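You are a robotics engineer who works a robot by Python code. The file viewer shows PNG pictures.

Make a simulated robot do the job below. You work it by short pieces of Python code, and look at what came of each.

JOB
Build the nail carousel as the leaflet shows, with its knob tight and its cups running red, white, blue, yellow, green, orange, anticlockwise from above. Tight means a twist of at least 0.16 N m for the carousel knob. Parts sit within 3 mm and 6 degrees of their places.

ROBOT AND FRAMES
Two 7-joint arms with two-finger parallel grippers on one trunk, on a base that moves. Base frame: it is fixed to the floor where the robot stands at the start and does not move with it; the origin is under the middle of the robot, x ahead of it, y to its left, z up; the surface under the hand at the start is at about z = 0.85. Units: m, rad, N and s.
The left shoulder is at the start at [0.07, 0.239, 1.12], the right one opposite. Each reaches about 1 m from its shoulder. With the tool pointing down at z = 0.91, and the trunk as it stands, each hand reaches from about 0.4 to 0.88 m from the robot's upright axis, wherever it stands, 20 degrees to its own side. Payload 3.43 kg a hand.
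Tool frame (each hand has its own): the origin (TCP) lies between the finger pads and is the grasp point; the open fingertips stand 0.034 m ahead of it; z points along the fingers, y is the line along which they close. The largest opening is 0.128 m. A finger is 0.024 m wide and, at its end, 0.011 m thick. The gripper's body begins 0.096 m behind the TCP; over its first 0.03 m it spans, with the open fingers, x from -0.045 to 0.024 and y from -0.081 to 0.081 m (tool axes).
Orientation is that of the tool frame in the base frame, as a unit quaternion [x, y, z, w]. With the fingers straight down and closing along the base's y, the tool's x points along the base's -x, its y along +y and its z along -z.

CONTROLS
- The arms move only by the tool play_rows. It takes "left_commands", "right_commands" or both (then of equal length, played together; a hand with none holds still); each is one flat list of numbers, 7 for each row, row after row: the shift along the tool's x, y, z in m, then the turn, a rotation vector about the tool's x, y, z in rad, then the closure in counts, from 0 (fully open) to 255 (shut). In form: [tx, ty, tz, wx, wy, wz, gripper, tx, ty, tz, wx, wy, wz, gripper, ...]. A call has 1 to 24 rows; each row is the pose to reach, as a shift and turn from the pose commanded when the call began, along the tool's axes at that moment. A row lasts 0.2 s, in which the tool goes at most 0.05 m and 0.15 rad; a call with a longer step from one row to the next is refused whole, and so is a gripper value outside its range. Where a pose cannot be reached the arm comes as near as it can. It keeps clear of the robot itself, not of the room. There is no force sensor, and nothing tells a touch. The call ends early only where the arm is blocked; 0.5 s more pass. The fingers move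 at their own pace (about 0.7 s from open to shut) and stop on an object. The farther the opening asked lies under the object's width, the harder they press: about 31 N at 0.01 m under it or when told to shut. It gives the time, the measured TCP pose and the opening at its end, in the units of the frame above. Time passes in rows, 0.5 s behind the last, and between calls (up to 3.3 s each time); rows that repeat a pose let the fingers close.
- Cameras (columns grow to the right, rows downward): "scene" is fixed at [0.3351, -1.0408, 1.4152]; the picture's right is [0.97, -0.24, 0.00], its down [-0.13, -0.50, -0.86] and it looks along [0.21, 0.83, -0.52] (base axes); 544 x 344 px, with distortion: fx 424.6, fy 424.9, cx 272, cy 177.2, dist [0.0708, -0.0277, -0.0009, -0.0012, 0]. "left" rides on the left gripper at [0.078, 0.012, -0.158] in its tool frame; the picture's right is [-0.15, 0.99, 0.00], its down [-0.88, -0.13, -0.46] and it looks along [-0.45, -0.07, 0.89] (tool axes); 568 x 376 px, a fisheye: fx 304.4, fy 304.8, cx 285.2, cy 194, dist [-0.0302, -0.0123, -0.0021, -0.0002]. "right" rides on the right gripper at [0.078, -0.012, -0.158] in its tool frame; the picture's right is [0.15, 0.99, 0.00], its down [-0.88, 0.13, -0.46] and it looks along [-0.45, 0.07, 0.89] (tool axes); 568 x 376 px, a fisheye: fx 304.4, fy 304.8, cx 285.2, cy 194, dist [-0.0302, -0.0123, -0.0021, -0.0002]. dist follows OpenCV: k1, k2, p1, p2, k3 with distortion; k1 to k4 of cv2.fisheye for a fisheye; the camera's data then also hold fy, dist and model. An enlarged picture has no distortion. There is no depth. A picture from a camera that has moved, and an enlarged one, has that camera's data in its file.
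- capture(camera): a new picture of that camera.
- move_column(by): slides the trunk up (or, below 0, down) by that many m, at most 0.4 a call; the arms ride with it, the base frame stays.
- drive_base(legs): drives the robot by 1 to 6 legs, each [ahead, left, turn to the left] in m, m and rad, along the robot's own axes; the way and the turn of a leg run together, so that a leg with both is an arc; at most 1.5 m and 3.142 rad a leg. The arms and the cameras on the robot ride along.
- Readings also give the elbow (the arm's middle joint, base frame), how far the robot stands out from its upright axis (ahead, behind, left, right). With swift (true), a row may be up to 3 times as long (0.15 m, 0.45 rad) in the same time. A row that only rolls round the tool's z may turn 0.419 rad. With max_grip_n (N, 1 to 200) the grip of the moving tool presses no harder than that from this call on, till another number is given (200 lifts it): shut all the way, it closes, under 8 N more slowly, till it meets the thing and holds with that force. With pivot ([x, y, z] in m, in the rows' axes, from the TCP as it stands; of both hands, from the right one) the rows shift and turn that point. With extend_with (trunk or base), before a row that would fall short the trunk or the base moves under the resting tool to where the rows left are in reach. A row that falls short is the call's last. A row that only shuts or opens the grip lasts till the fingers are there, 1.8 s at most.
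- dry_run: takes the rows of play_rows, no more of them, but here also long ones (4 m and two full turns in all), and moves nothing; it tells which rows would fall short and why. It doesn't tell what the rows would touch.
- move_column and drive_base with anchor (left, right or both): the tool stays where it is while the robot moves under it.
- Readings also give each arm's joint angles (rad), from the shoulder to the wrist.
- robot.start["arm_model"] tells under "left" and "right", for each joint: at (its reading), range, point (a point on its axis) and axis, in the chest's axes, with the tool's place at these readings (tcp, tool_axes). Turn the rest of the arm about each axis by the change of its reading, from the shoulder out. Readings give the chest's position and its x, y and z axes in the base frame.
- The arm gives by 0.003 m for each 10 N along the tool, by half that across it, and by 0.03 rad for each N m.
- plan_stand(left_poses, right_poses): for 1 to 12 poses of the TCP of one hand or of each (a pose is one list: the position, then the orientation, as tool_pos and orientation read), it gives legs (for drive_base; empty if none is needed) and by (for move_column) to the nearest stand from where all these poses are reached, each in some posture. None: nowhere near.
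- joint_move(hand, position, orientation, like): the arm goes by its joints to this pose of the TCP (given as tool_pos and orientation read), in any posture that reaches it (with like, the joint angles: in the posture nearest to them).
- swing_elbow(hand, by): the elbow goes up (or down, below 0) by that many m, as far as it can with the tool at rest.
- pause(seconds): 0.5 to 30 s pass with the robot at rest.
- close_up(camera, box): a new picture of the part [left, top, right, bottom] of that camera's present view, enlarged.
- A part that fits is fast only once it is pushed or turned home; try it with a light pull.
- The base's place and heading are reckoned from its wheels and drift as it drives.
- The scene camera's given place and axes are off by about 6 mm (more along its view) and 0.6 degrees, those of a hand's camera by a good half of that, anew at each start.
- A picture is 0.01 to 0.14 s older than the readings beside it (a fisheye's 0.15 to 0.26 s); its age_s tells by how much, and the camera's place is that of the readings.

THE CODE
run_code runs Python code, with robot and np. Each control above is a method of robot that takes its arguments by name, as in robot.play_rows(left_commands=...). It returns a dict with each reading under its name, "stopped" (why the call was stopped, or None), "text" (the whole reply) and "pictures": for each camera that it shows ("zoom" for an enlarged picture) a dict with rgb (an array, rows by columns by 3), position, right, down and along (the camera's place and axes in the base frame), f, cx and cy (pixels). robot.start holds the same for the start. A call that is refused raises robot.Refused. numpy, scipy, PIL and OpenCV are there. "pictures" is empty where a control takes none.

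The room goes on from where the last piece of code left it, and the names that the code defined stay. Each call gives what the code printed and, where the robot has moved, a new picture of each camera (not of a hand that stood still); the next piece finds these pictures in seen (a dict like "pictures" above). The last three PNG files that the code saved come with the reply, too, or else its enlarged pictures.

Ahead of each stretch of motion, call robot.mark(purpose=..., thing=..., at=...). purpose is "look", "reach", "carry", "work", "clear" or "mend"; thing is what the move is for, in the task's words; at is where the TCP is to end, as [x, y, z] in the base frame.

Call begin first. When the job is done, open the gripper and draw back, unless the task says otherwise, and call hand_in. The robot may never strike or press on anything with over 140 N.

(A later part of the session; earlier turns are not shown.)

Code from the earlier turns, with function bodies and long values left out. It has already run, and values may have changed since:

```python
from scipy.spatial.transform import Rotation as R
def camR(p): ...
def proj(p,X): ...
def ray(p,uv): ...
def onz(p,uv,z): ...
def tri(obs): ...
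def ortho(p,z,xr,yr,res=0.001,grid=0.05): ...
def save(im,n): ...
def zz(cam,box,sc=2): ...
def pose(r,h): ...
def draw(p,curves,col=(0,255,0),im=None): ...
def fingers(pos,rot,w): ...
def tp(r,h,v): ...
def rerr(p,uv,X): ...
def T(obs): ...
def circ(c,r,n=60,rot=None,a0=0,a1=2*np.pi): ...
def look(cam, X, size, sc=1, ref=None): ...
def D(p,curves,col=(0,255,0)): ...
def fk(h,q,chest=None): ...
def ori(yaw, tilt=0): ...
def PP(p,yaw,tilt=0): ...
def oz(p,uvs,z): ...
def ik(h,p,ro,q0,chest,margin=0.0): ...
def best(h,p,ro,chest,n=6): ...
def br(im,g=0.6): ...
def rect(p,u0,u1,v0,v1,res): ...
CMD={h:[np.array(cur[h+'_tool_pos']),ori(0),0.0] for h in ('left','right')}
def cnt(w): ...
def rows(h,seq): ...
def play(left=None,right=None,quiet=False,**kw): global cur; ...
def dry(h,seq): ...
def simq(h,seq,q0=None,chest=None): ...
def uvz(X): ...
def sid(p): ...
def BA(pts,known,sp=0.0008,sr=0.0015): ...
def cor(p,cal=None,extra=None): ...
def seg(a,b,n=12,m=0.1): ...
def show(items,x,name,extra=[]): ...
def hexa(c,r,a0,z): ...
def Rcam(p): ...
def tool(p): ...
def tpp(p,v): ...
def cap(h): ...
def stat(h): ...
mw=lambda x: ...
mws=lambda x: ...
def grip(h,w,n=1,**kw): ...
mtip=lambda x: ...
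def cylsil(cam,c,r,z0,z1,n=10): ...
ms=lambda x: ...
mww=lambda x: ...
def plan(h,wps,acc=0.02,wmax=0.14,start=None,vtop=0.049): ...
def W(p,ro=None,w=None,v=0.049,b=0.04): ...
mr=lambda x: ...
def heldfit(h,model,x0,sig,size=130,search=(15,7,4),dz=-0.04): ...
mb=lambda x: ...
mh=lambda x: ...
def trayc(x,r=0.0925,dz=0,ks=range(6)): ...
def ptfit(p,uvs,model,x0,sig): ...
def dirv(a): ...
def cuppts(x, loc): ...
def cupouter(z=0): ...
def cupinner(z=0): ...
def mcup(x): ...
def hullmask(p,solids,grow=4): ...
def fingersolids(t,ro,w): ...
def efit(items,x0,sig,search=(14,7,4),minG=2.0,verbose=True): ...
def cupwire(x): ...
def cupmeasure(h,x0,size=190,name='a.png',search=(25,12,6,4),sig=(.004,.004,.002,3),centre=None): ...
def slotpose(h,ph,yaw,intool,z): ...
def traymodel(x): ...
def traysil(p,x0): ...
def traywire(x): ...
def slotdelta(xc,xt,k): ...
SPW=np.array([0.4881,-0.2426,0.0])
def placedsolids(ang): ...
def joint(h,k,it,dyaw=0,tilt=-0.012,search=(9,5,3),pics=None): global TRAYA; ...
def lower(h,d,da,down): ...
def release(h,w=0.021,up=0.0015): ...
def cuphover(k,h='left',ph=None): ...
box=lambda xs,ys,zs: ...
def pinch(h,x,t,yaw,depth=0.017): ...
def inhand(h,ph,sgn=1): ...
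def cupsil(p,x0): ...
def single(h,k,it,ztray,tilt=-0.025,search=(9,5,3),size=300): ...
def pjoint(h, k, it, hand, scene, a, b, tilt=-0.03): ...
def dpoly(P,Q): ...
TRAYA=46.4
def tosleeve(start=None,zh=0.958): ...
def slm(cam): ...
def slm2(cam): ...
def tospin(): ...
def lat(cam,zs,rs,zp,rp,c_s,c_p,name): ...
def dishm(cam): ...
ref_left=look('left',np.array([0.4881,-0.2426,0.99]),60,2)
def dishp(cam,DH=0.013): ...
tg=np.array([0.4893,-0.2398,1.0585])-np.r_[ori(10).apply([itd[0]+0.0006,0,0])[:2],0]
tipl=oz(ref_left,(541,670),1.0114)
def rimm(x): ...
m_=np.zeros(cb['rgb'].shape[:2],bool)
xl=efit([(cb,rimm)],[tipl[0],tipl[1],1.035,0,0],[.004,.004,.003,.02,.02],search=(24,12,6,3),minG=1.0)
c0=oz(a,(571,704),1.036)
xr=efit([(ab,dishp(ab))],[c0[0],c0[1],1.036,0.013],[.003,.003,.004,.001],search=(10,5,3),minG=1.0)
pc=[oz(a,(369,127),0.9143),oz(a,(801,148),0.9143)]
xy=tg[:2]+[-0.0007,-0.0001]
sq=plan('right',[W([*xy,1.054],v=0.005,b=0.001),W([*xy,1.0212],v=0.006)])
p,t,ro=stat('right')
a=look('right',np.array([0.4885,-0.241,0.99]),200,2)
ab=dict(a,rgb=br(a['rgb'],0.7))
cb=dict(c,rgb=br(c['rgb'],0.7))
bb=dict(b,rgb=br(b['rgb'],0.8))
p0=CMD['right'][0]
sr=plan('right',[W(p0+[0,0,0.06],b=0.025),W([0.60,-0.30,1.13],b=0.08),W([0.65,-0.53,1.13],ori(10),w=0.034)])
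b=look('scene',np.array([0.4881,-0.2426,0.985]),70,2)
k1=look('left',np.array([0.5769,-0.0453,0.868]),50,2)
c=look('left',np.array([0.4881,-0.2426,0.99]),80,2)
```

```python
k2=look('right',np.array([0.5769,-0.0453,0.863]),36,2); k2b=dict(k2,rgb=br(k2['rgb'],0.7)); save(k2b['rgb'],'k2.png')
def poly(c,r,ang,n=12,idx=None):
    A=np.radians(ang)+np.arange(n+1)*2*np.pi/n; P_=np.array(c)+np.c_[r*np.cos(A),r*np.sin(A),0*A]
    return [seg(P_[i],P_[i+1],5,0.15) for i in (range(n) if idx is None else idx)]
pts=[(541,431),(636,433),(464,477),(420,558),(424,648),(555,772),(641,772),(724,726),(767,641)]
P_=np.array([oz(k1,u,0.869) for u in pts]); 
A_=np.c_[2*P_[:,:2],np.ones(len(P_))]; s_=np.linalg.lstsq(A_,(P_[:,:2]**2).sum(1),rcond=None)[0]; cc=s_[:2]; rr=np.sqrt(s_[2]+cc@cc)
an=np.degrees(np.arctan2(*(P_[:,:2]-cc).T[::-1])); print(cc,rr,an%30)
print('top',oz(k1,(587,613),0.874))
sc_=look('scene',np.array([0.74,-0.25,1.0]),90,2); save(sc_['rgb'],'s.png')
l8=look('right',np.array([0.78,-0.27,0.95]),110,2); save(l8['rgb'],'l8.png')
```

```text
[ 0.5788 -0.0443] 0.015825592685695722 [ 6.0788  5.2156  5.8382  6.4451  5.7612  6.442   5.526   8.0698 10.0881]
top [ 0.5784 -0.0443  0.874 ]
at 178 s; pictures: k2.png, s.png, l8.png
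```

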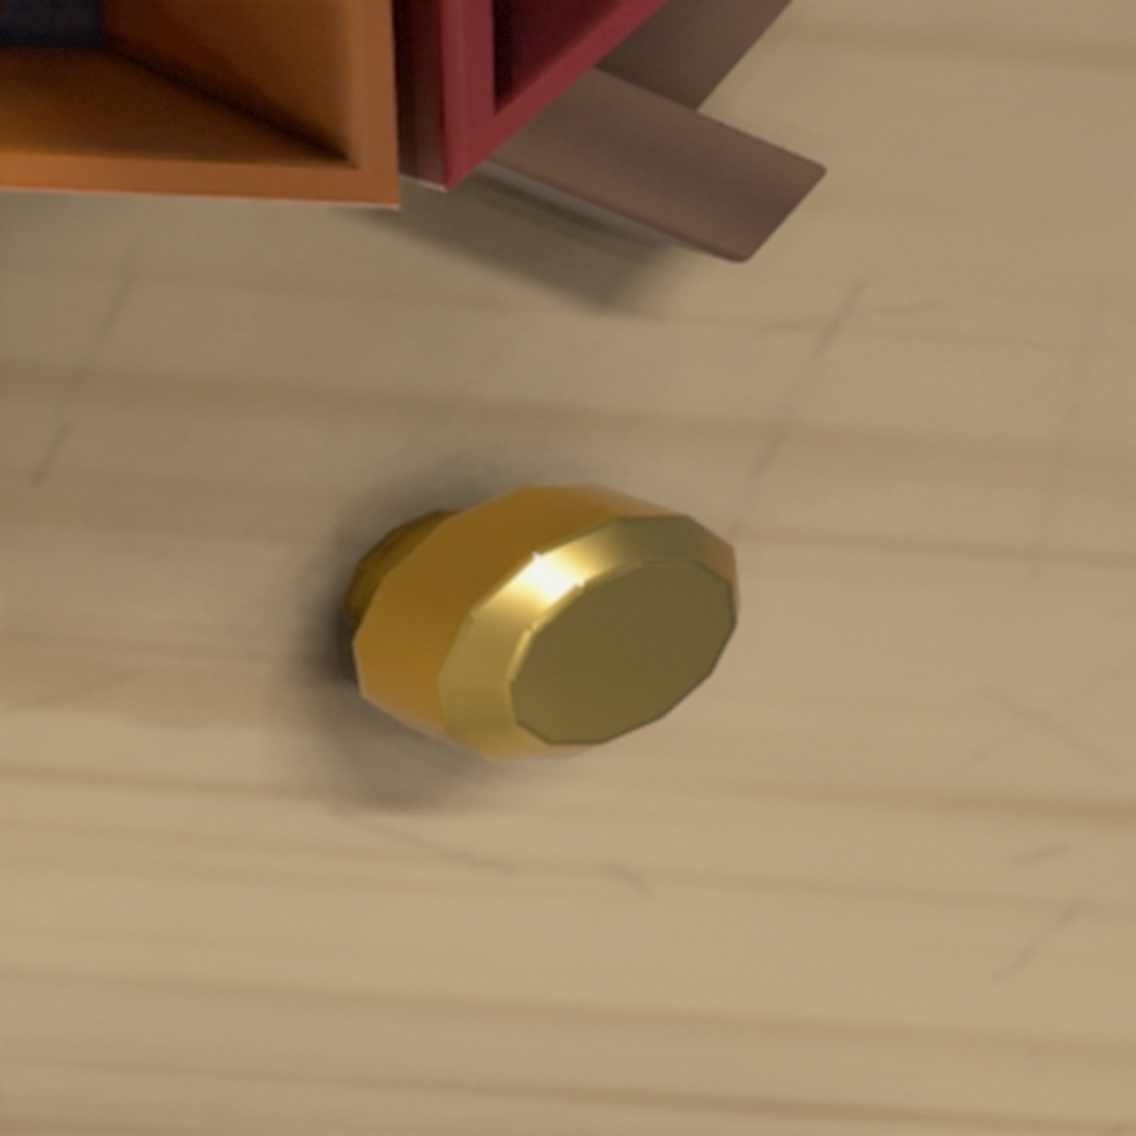

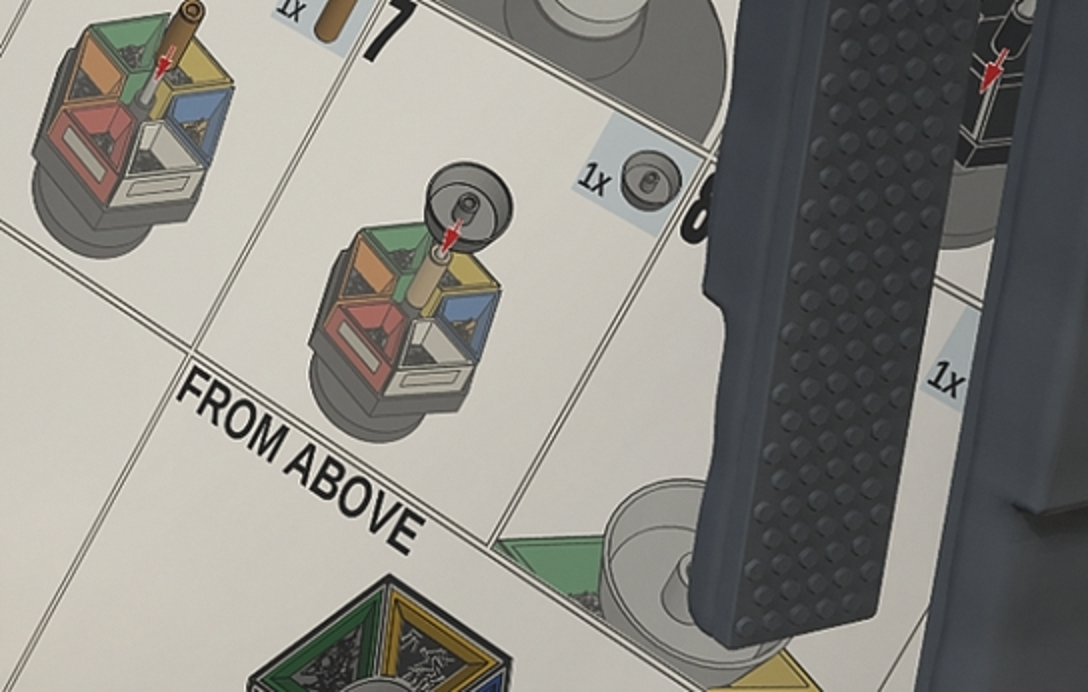

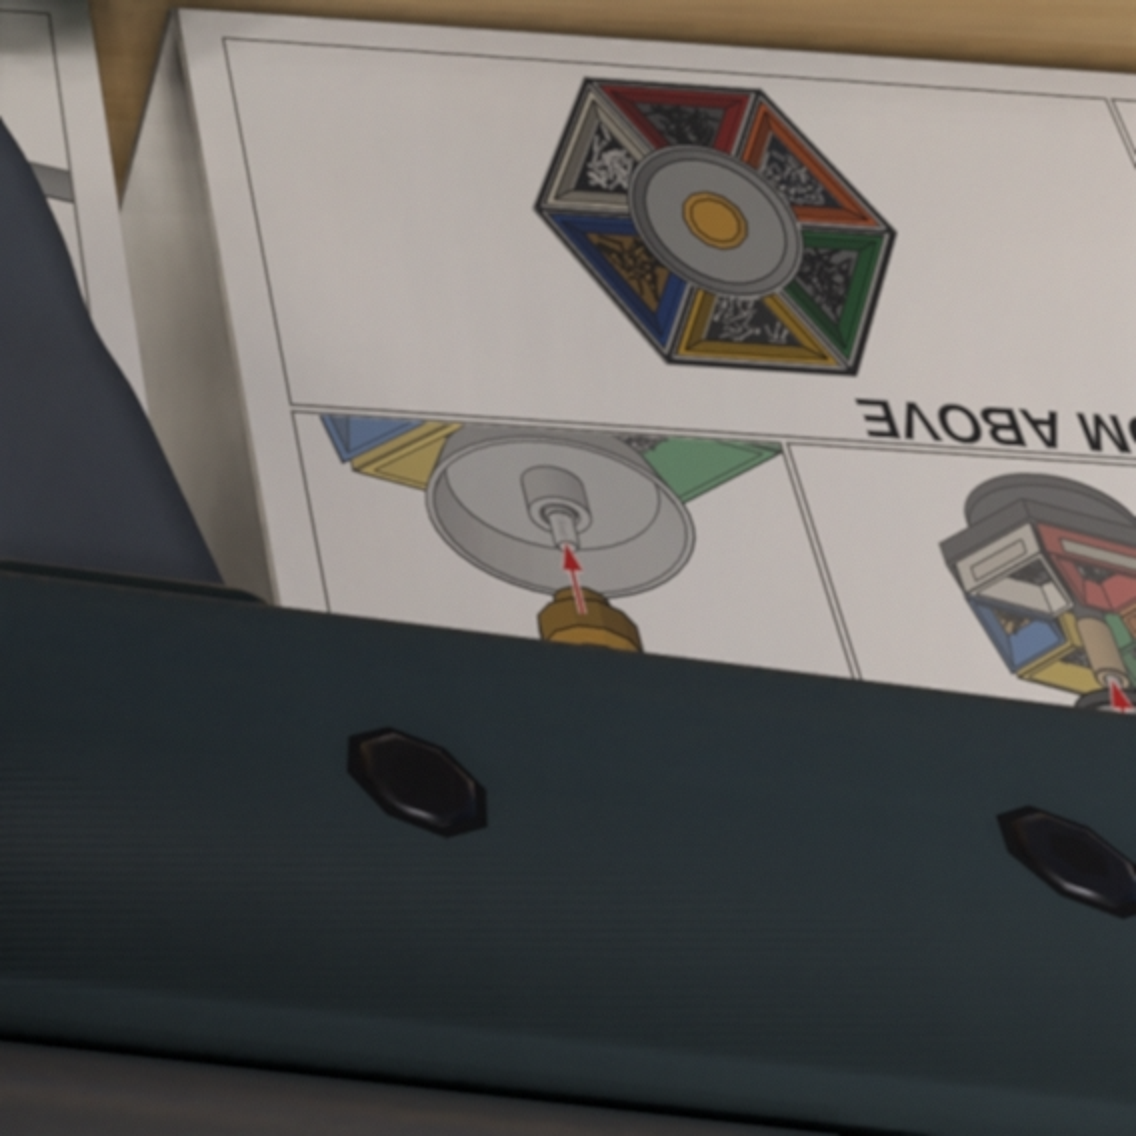

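```python
print(T([(k1,(587,613)),(k2,(623,652))]))
def knobm(cam,off=False):
    cm=cor(cam)
    def m(x):
        # x,y,ang,r0,r1,z1,z2,z3, ox,oy
        c_=np.array([x[0],x[1],0])+(np.array([x[8],x[9],0]) if off else 0)
        d_=cm['position'][:2]-x[:2]; an=np.degrees(np.arctan2(d_[1],d_[0]))
        near=[i for i in range(12) if np.cos(np.radians(6+15+30*i-an))>0.3]
        top=poly(c_+[0,0,x[7]],x[4],x[2]); 
        band=poly(c_+[0,0,x[6]],x[3],x[2],idx=(near if off else None))
        return top+band+poly(c_+[0,0,x[5]],x[3],x[2],idx=near)
    return m
k1b=dict(k1,rgb=br(k1['rgb'],0.8))
c2=oz(k2,(623,652),0.876); c1=oz(k1,(587,613),0.876)
items=[(k1b,knobm(k1b)),(k2b,knobm(k2b,True))]
xk=efit(items,[c1[0],c1[1],6,0.0156,0.0115,0.860,0.871,0.876,c2[0]-c1[0],c2[1]-c1[1]],[.002,.002,2,.001,.001,.002,.002,.0003,.003,.003],search=(16,8,4),minG=1.0)
cN=xk[:2]+xk[8:10]
save(D(k2b,items[1][1](xk)+[circ([*cN,0.851],0.009)]),'k2.png'); save(D(k1b,items[0][1](xk)),'k1.png')
```

```text
(array([ 0.5782, -0.0439,  0.8769]), [0.0004, 0.0004])
fit [ 0.5781 -0.044   5.699   0.0158  0.0114  0.8608  0.8721  0.8758  0.0012
  0.0016] n 243 inl 0.79 med 0.68
at 178 s; pictures: k2.png, k1.png
```

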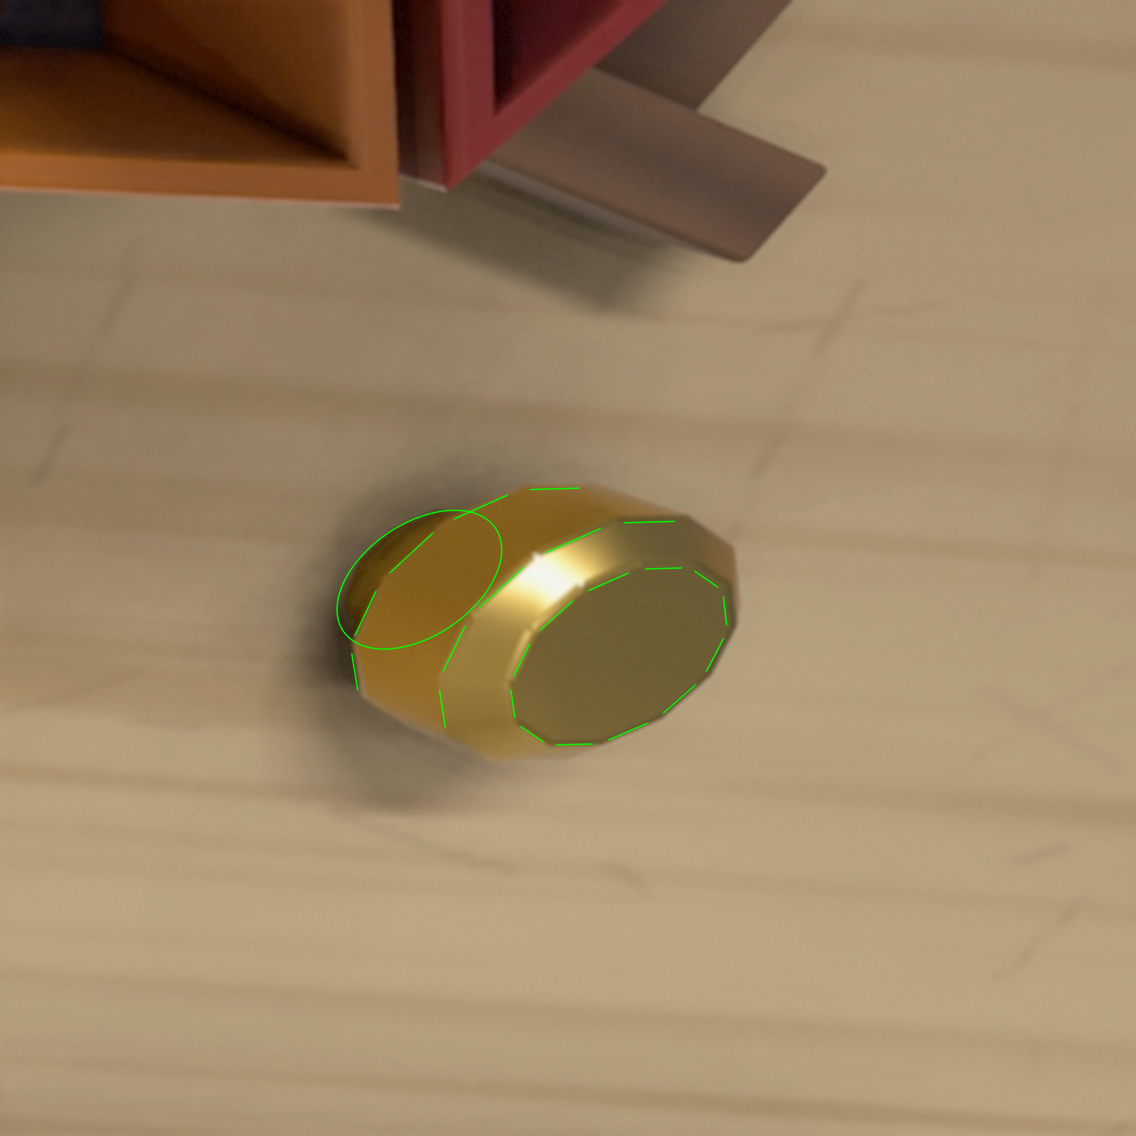

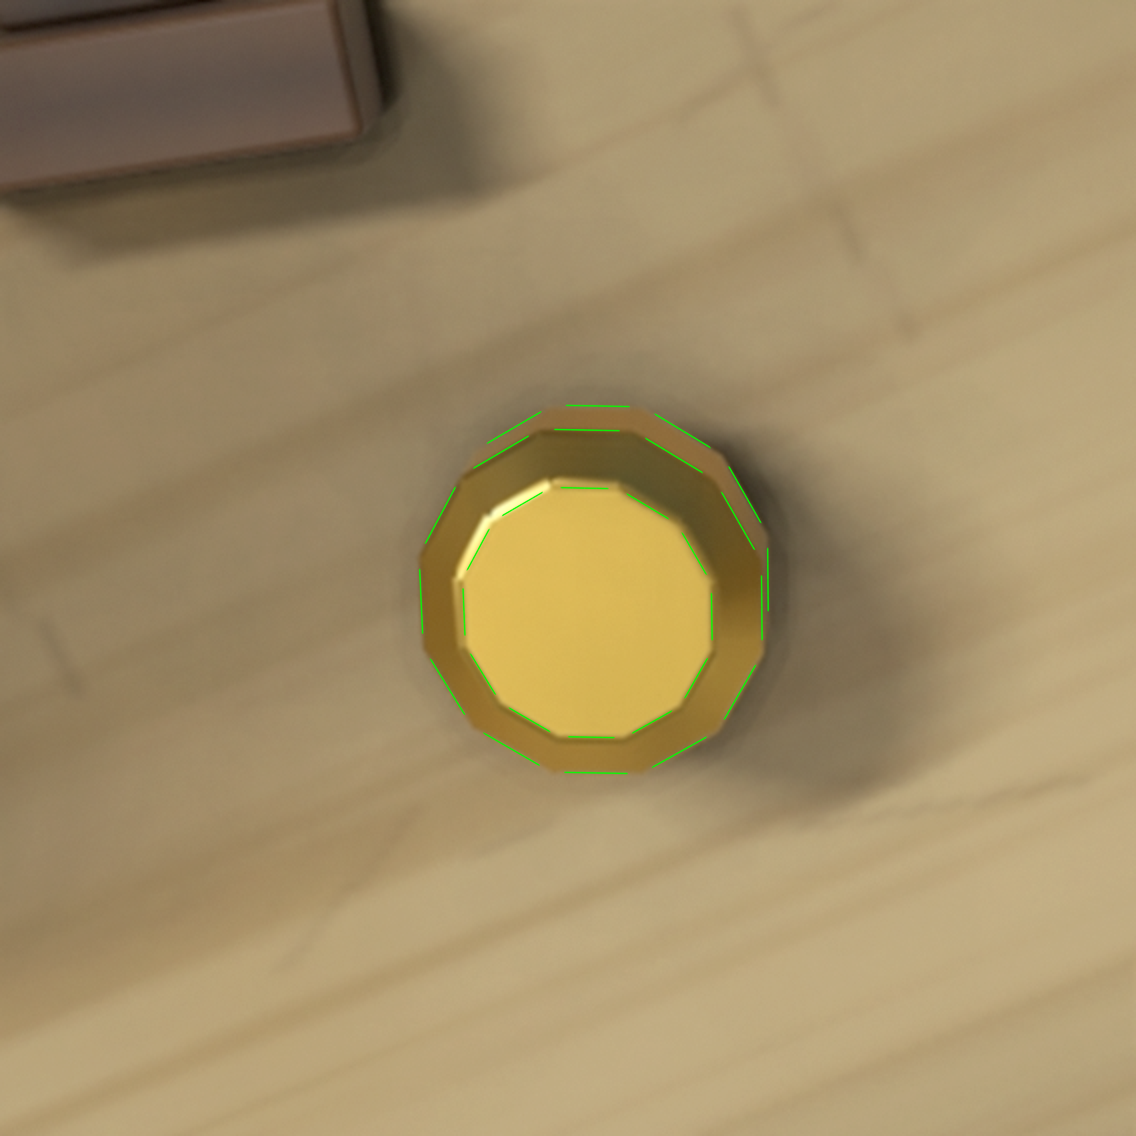

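```python
KY=50.8
g=np.array([0.5775,-0.043,0.922])
sq=plan('left',[W([g[0],g[1],0.97],ori(KY),w=0.046,b=0.03),W(g,v=0.025)])
dry('left',sq)
robot.mark(purpose='reach',thing='carousel knob',at=[float(g[0]),float(g[1]),0.891])
play(left=sq)
p,t,ro=stat('left')
a=look('left',np.array([0.578,-0.044,0.868]),110,2); ab=dict(a,rgb=br(a['rgb'],0.8))
def knobh(cam):
    cm=cor(cam)
    def m(x):
        c_=np.array(x[:3]); d_=cm['position'][:2]-x[:2]; an=np.degrees(np.arctan2(d_[1],d_[0]))
        near=[i for i in range(12) if np.cos(np.radians(x0a+15+30*i-an))>0.5]
        fb=[i for i in range(12) if abs(np.cos(np.radians(x0a+15+30*i-an)))>0.5]
        return poly(c_,x[5],x[3])+poly(c_-[0,0,x[6]],x[4],x[3],idx=fb)+poly(c_-[0,0,0.015],x[4],x[3],idx=near)
    return m
x0a=5.8
xh=efit([(ab,knobh(ab))],[0.5781,-0.044,0.876,5.8,0.0158,0.0114,0.0037],[.003,.003,.0005,2,.0005,.0005,.0005],search=(24,12,6,3),minG=1.0)
save(D(ab,knobh(ab)(xh)+fingers(t,ro,0.046)),'a.png'); print(xh[:3]-t, ro.inv().apply(xh[:3]-t))
```

```text
left 11 every row is in reach
["left joints allow a turn about the tool's z of: [5.236, -0.873]"]
left rows 11 at [ 0.5776 -0.0434  0.9212] err mm [ 0.1 -0.4 -0.8] rot [ 4. -0.  2.] w 0.0448 q [1.244, 0.4, -1.658, 1.658, 1.244, -1.391, 2.19] chest z 1.3651
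left camTCP [ 0.5778 -0.0442  0.9234] -cmd mm [ 0.3 -1.2  1.4] rot [3.3 3.3 2.6]
fit [ 0.5848 -0.0378  0.8494  5.7615  0.0173  0.0133  0.0015] n 115 inl 0.75 med 0.55
[ 0.007   0.0064 -0.074 ] [-0.0094 -0.0017  0.074 ]
at 181 s; pictures: scene, left, a.png
```

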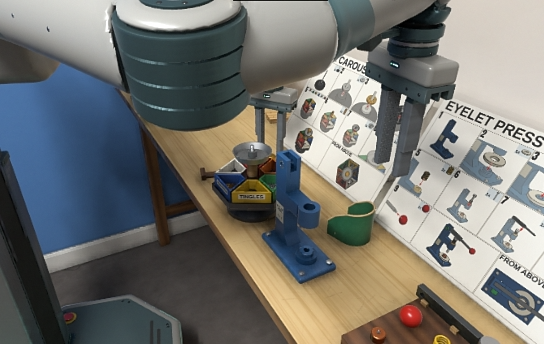

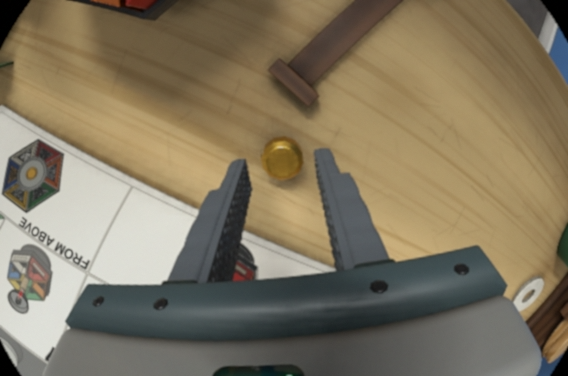

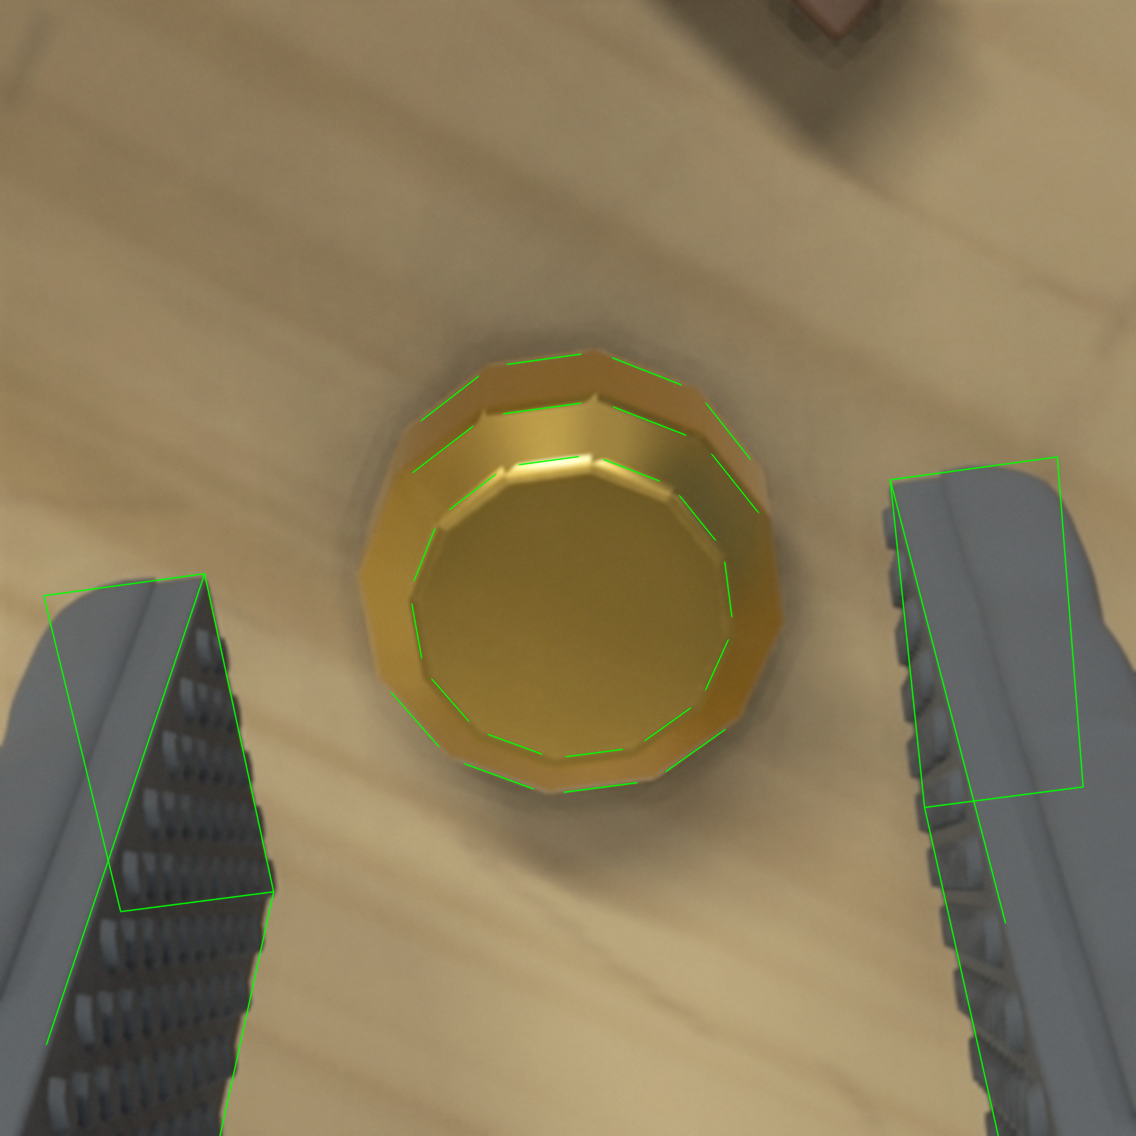

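```python
def bandm(cam,r0=0.0158,ang0=5.8):
    cm=cor(cam)
    def m(x):
        c_=np.array(x[:3]); d_=cm['position'][:2]-x[:2]; an=np.degrees(np.arctan2(d_[1],d_[0]))
        cs=[np.cos(np.radians(ang0+15+30*i-an)) for i in range(12)]
        return poly(c_,r0,x[3],idx=[i for i in range(12) if cs[i]>0.6 or cs[i]<-0.1])+poly(c_-[0,0,x[4]],r0,x[3],idx=[i for i in range(12) if cs[i]>0.3])
    return m
c0=oz(a,(571,593),0.872)
xh=efit([(ab,bandm(ab))],[c0[0],c0[1],0.872,5.8,0.0115],[.003,.003,.002,2,.001],search=(12,6,3),minG=1.0)
print('rel',xh[:3]-t, ro.inv().apply(xh[:3]-t))
print(T([(k1,proj(cor(k1),np.array([*xk[:2],xk[6]]))),(a,proj(cor(a),xh[:3]))]))
c=look('right',np.array([0.5769,-0.0453,0.88]),50,2); 
save(D(ab,bandm(ab)(xh)),'a.png'); save(D(dict(c,rgb=br(c['rgb'],0.7)),fingers(t,ro,0.045)+poly(xh[:3],0.0158,5.8)),'c.png')
```

```text
fit [ 0.5778 -0.0441  0.8714  5.6568  0.011 ] n 75 inl 0.8 med 0.38
rel [ 0.      0.0001 -0.052 ] [-0.0001 -0.0002  0.052 ]
(array([ 0.578 , -0.0441,  0.8713]), [0.0002, 0.0002])
at 181 s; pictures: a.png, c.png
```

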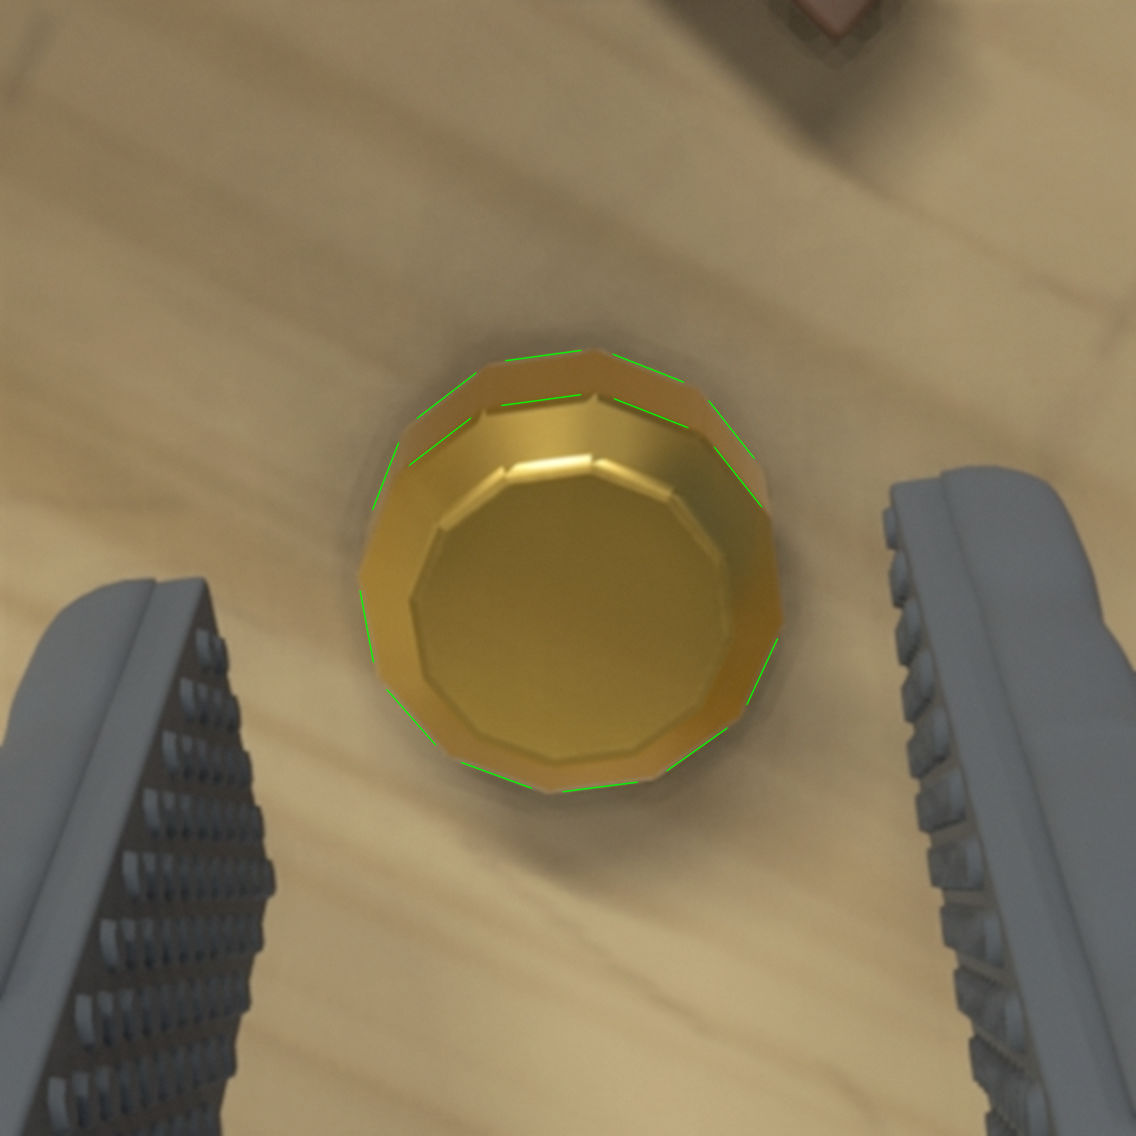

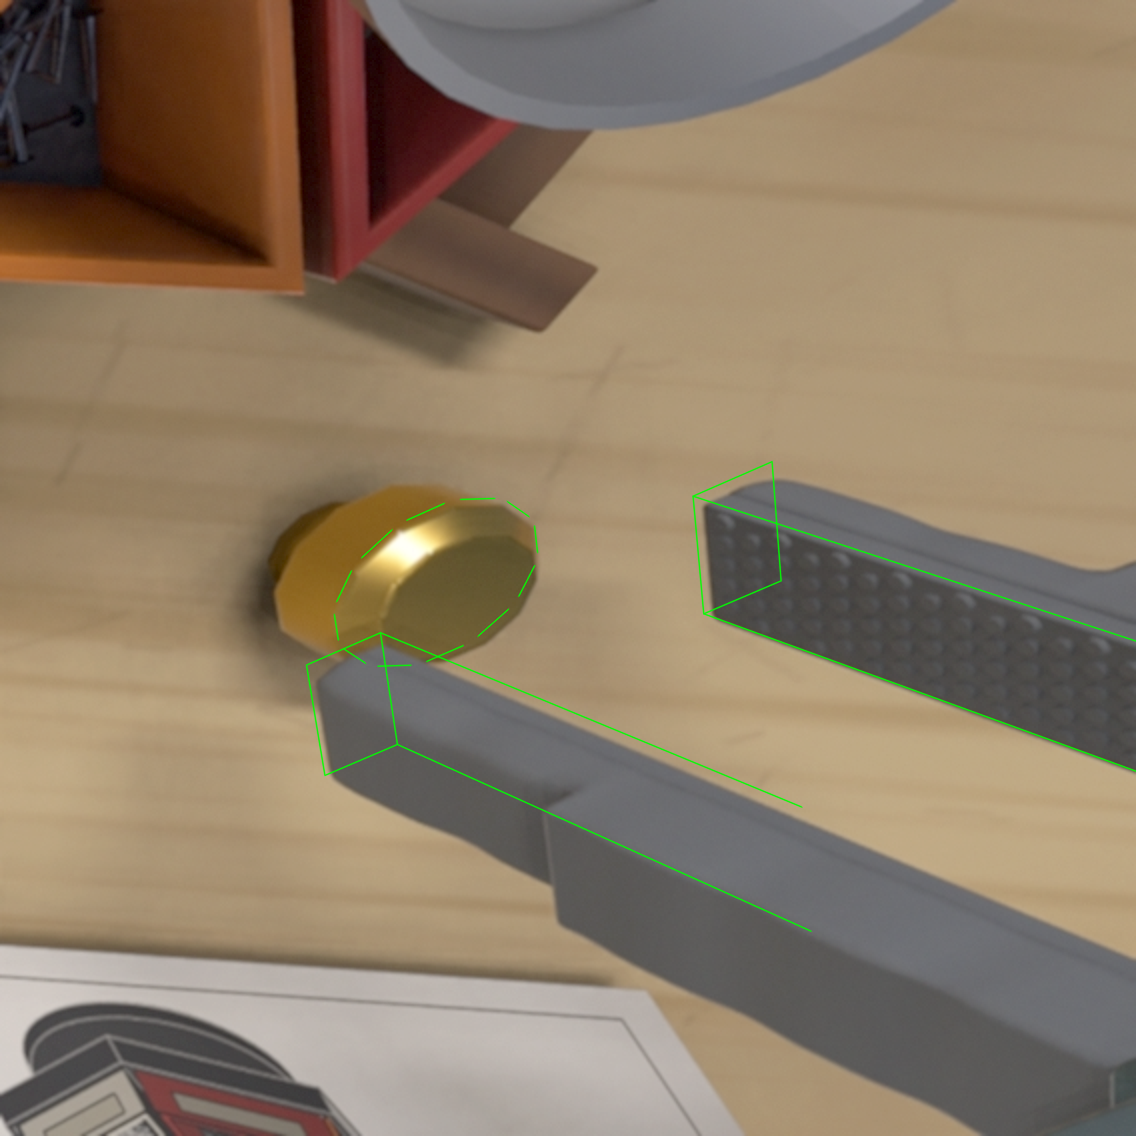

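```python
g=CMD['left'][0]+[0,0,-0.0315]
robot.mark(purpose='reach',thing='carousel knob',at=[float(v) for v in g])
sq=plan('left',[W(g,ori(50.7),w=0.042,v=0.012)])
play(left=sq+[(g,ori(50.7),255)],max_grip_n=25)
p,t,ro=stat('left')
a=look('left',np.array([0.578,-0.044,0.868]),110,2); ab=dict(a,rgb=br(a['rgb'],0.8))
c=look('right',np.array([0.5769,-0.0453,0.868]),44,2); save(br(c['rgb'],0.7),'c.png'); save(ab['rgb'],'a.png')
Y0=70
tg=np.array([0.4887,-0.2398,1.057])
sq=plan('left',[W(g+[0,0,0.11],b=0.06),W([0.52,-0.17,1.075],ori(66),b=0.05),W([tg[0],tg[1],1.072],ori(Y0),b=0.008),W(tg,v=0.015)])
for s_,q in zip(sq,simq('left',sq)): print(s_[0],q[0].round(2),np.round(q[1],4))
dry('left',sq)
```

```text
["left joints allow a turn about the tool's z of: [5.236, -0.873]"]
left rows 5 at [ 0.5786 -0.0437  0.8892] err mm [ 1.1 -0.7 -1.3] rot [6. 1. 4.] w 0.0303 q [1.199, 0.384, -1.67, 1.609, 1.204, -1.358, 2.171] chest z 1.365
left camTCP [ 0.577  -0.0433  0.8913] -cmd mm [-0.5 -0.3  0.8] rot [9.4 3.4 4.1]
[ 0.5775 -0.043   0.9002] [ 1.2   0.39 -1.67  1.61  1.22 -1.36  2.16] 0.0
[ 0.5775 -0.043   0.9294] [ 1.24  0.4  -1.65  1.65  1.25 -1.4   2.18] 0.0
[ 0.5758 -0.0467  0.975 ] [ 1.3   0.41 -1.62  1.71  1.31 -1.46  2.21] 0.0
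[ 0.5649 -0.0709  1.0145] [ 1.35  0.37 -1.58  1.75  1.35 -1.52  2.33] 0.0
[ 0.5477 -0.1087  1.0391] [ 1.37  0.3  -1.56  1.77  1.38 -1.56  2.5 ] 0.0
[ 0.5301 -0.1477  1.0615] [ 1.39  0.21 -1.54  1.77  1.4  -1.6   2.66] 0.0
[ 0.511  -0.1902  1.0732] [ 1.4   0.12 -1.53  1.75  1.42 -1.62  2.79] 0.0
[ 0.4954 -0.2249  1.0726] [ 1.4   0.04 -1.53  1.71  1.41 -1.63  2.87] 0.0
[ 0.4887 -0.2397  1.0662] [ 1.39  0.   -1.54  1.69  1.4  -1.62  2.9 ] 0.0
[ 0.4887 -0.2398  1.057 ] [ 1.38  0.   -1.55  1.69  1.38 -1.61  2.9 ] 0.0
left 10 every row is in reach
at 183 s; pictures: scene, left, c.png, a.png
```

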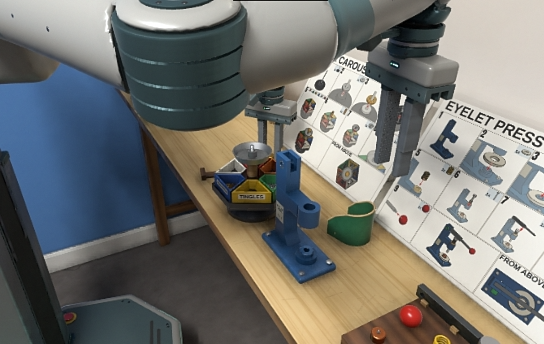

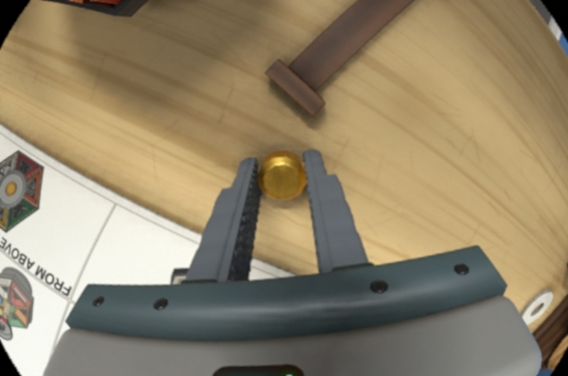

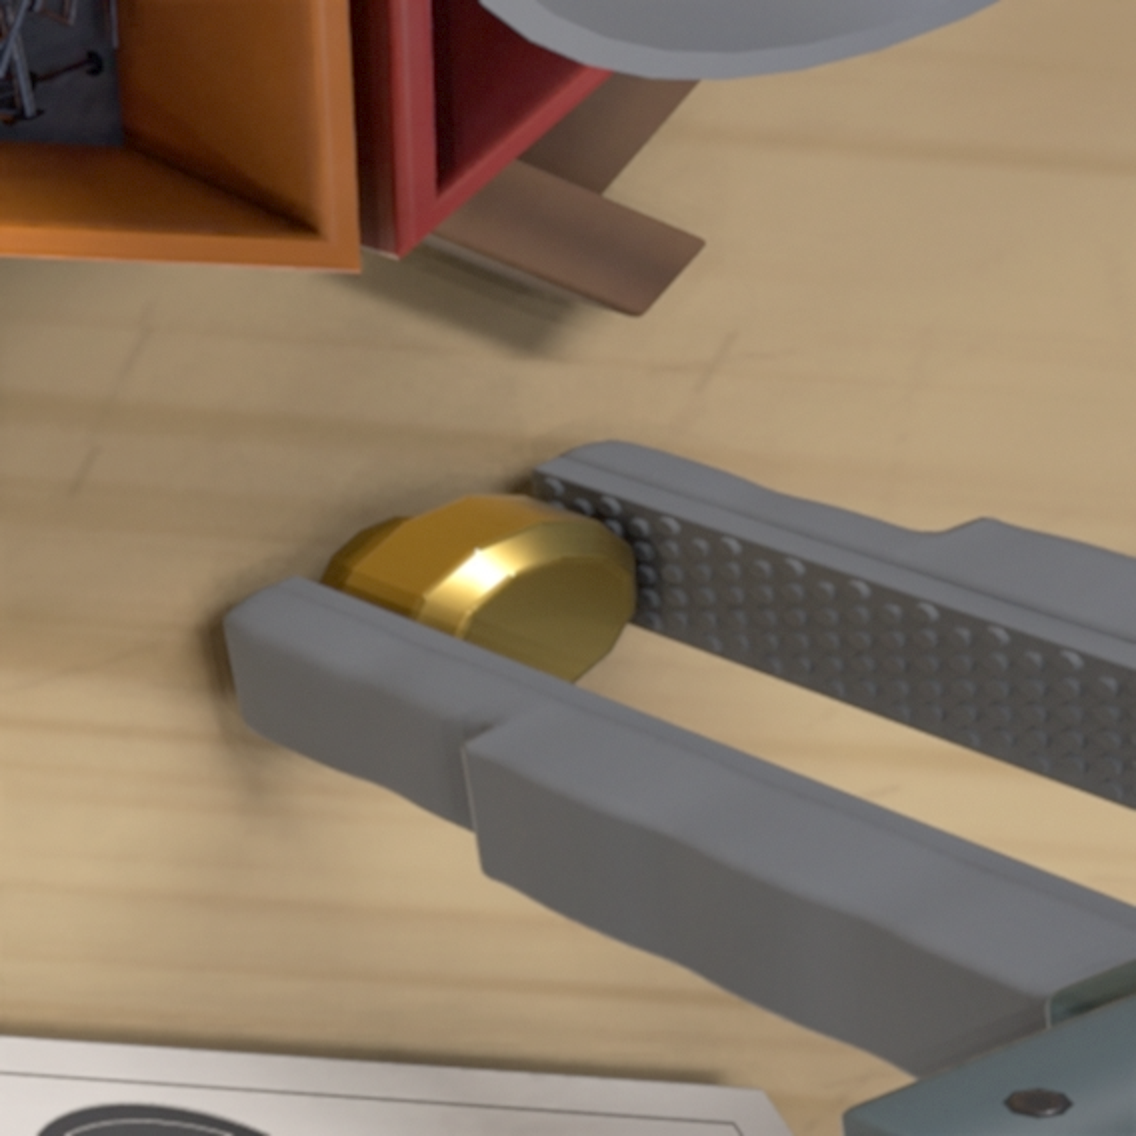

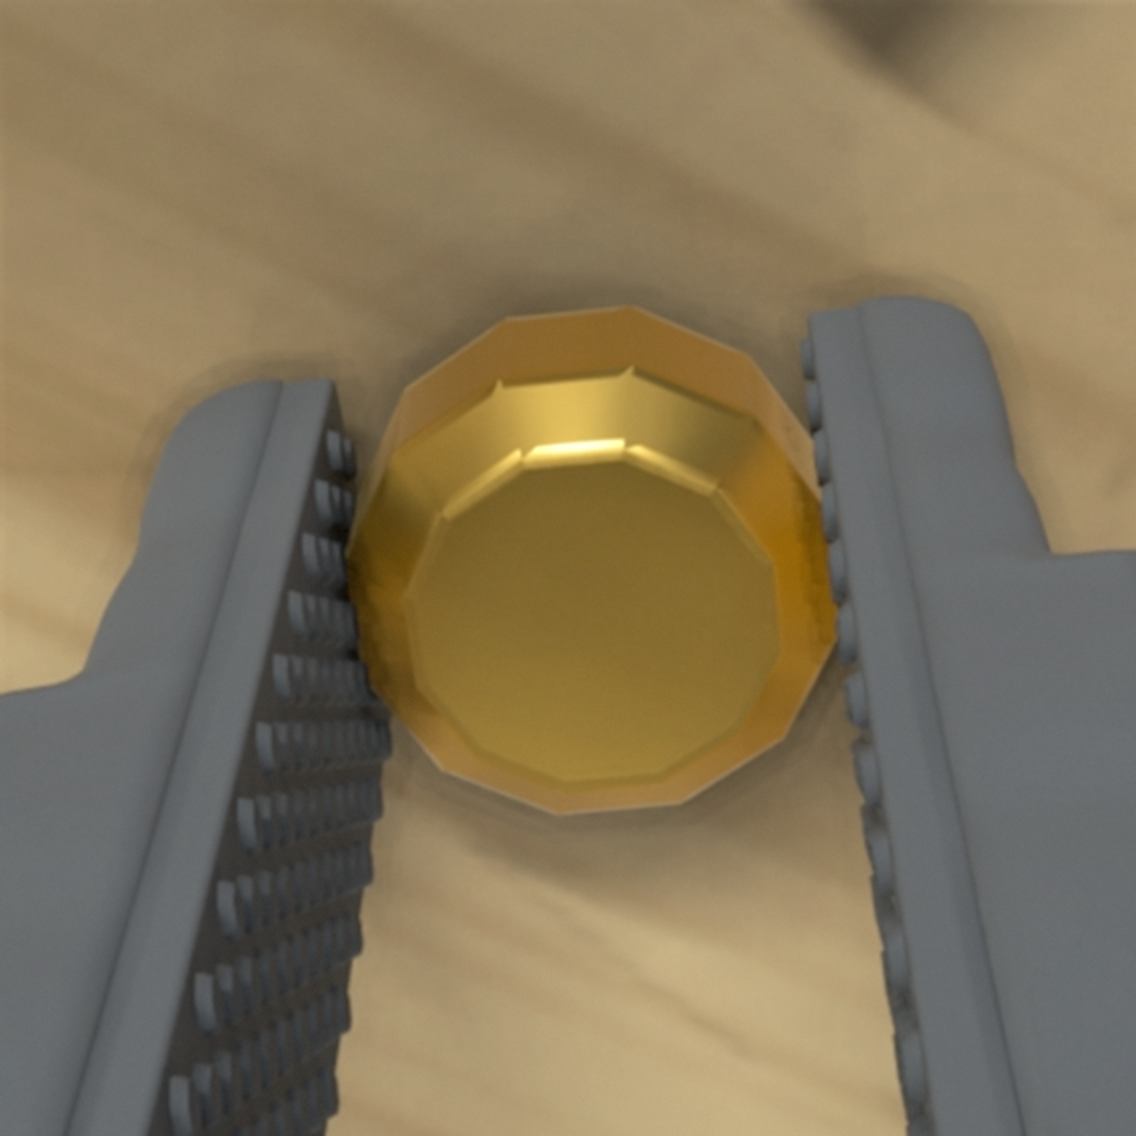

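```python
c0=oz(a,(592,594),0.8714)
xh=efit([(ab,bandm(ab))],[c0[0],c0[1],0.8714,5.8,0.0115],[.003,.003,.002,2,.001],search=(12,6,3),minG=1.0)
itk=ro.inv().apply(xh[:3]-t); print('in tool',itk, xh[3])
tg=np.array([0.4887,-0.2398,1.056])
sq=plan('left',[W(g+[0,0,0.11],b=0.06),W([0.52,-0.17,1.075],ori(66),b=0.05),W([tg[0],tg[1],1.072],ori(Y0),b=0.008),W(tg,v=0.015)])
robot.mark(purpose='carry',thing='carousel knob',at=[0.4887,-0.2398,1.049])
play(left=sq)
p,t,ro=stat('left')
a=look('left',np.array([0.4885,-0.241,1.02]),170,2); b=look('scene',np.array([0.4881,-0.2426,1.012]),60,2); c=look('right',np.array([0.4881,-0.2426,1.015]),50,2)
ab=dict(a,rgb=br(a['rgb'],0.8)); cb=dict(c,rgb=br(c['rgb'],0.8)); bb=dict(b,rgb=br(b['rgb'],0.8))
save(ab['rgb'],'a.png');save(bb['rgb'],'b.png');save(cb['rgb'],'c.png')
```

```text
fit [ 0.5768 -0.0431  0.8719  3.46    0.0112] n 74 inl 1.0 med 0.17
in tool [-0.      0.0001  0.0194] 3.4600473219135366
["left joints allow a turn about the tool's z of: [5.934, -0.175]"]
left rows 10 at [ 0.4884 -0.2424  1.0554] err mm [-0.3 -2.6 -0.6] rot [ 3. -0. -1.] w 0.0303 q [1.386, 0.003, -1.552, 1.7, 1.386, -1.613, 2.913] chest z 1.3647
left camTCP [ 0.4893 -0.2414  1.0552] -cmd mm [ 0.6 -1.6 -0.8] rot [3.3 2.7 1.5]
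at 186 s; pictures: scene, left, a.png, b.png, c.png
```

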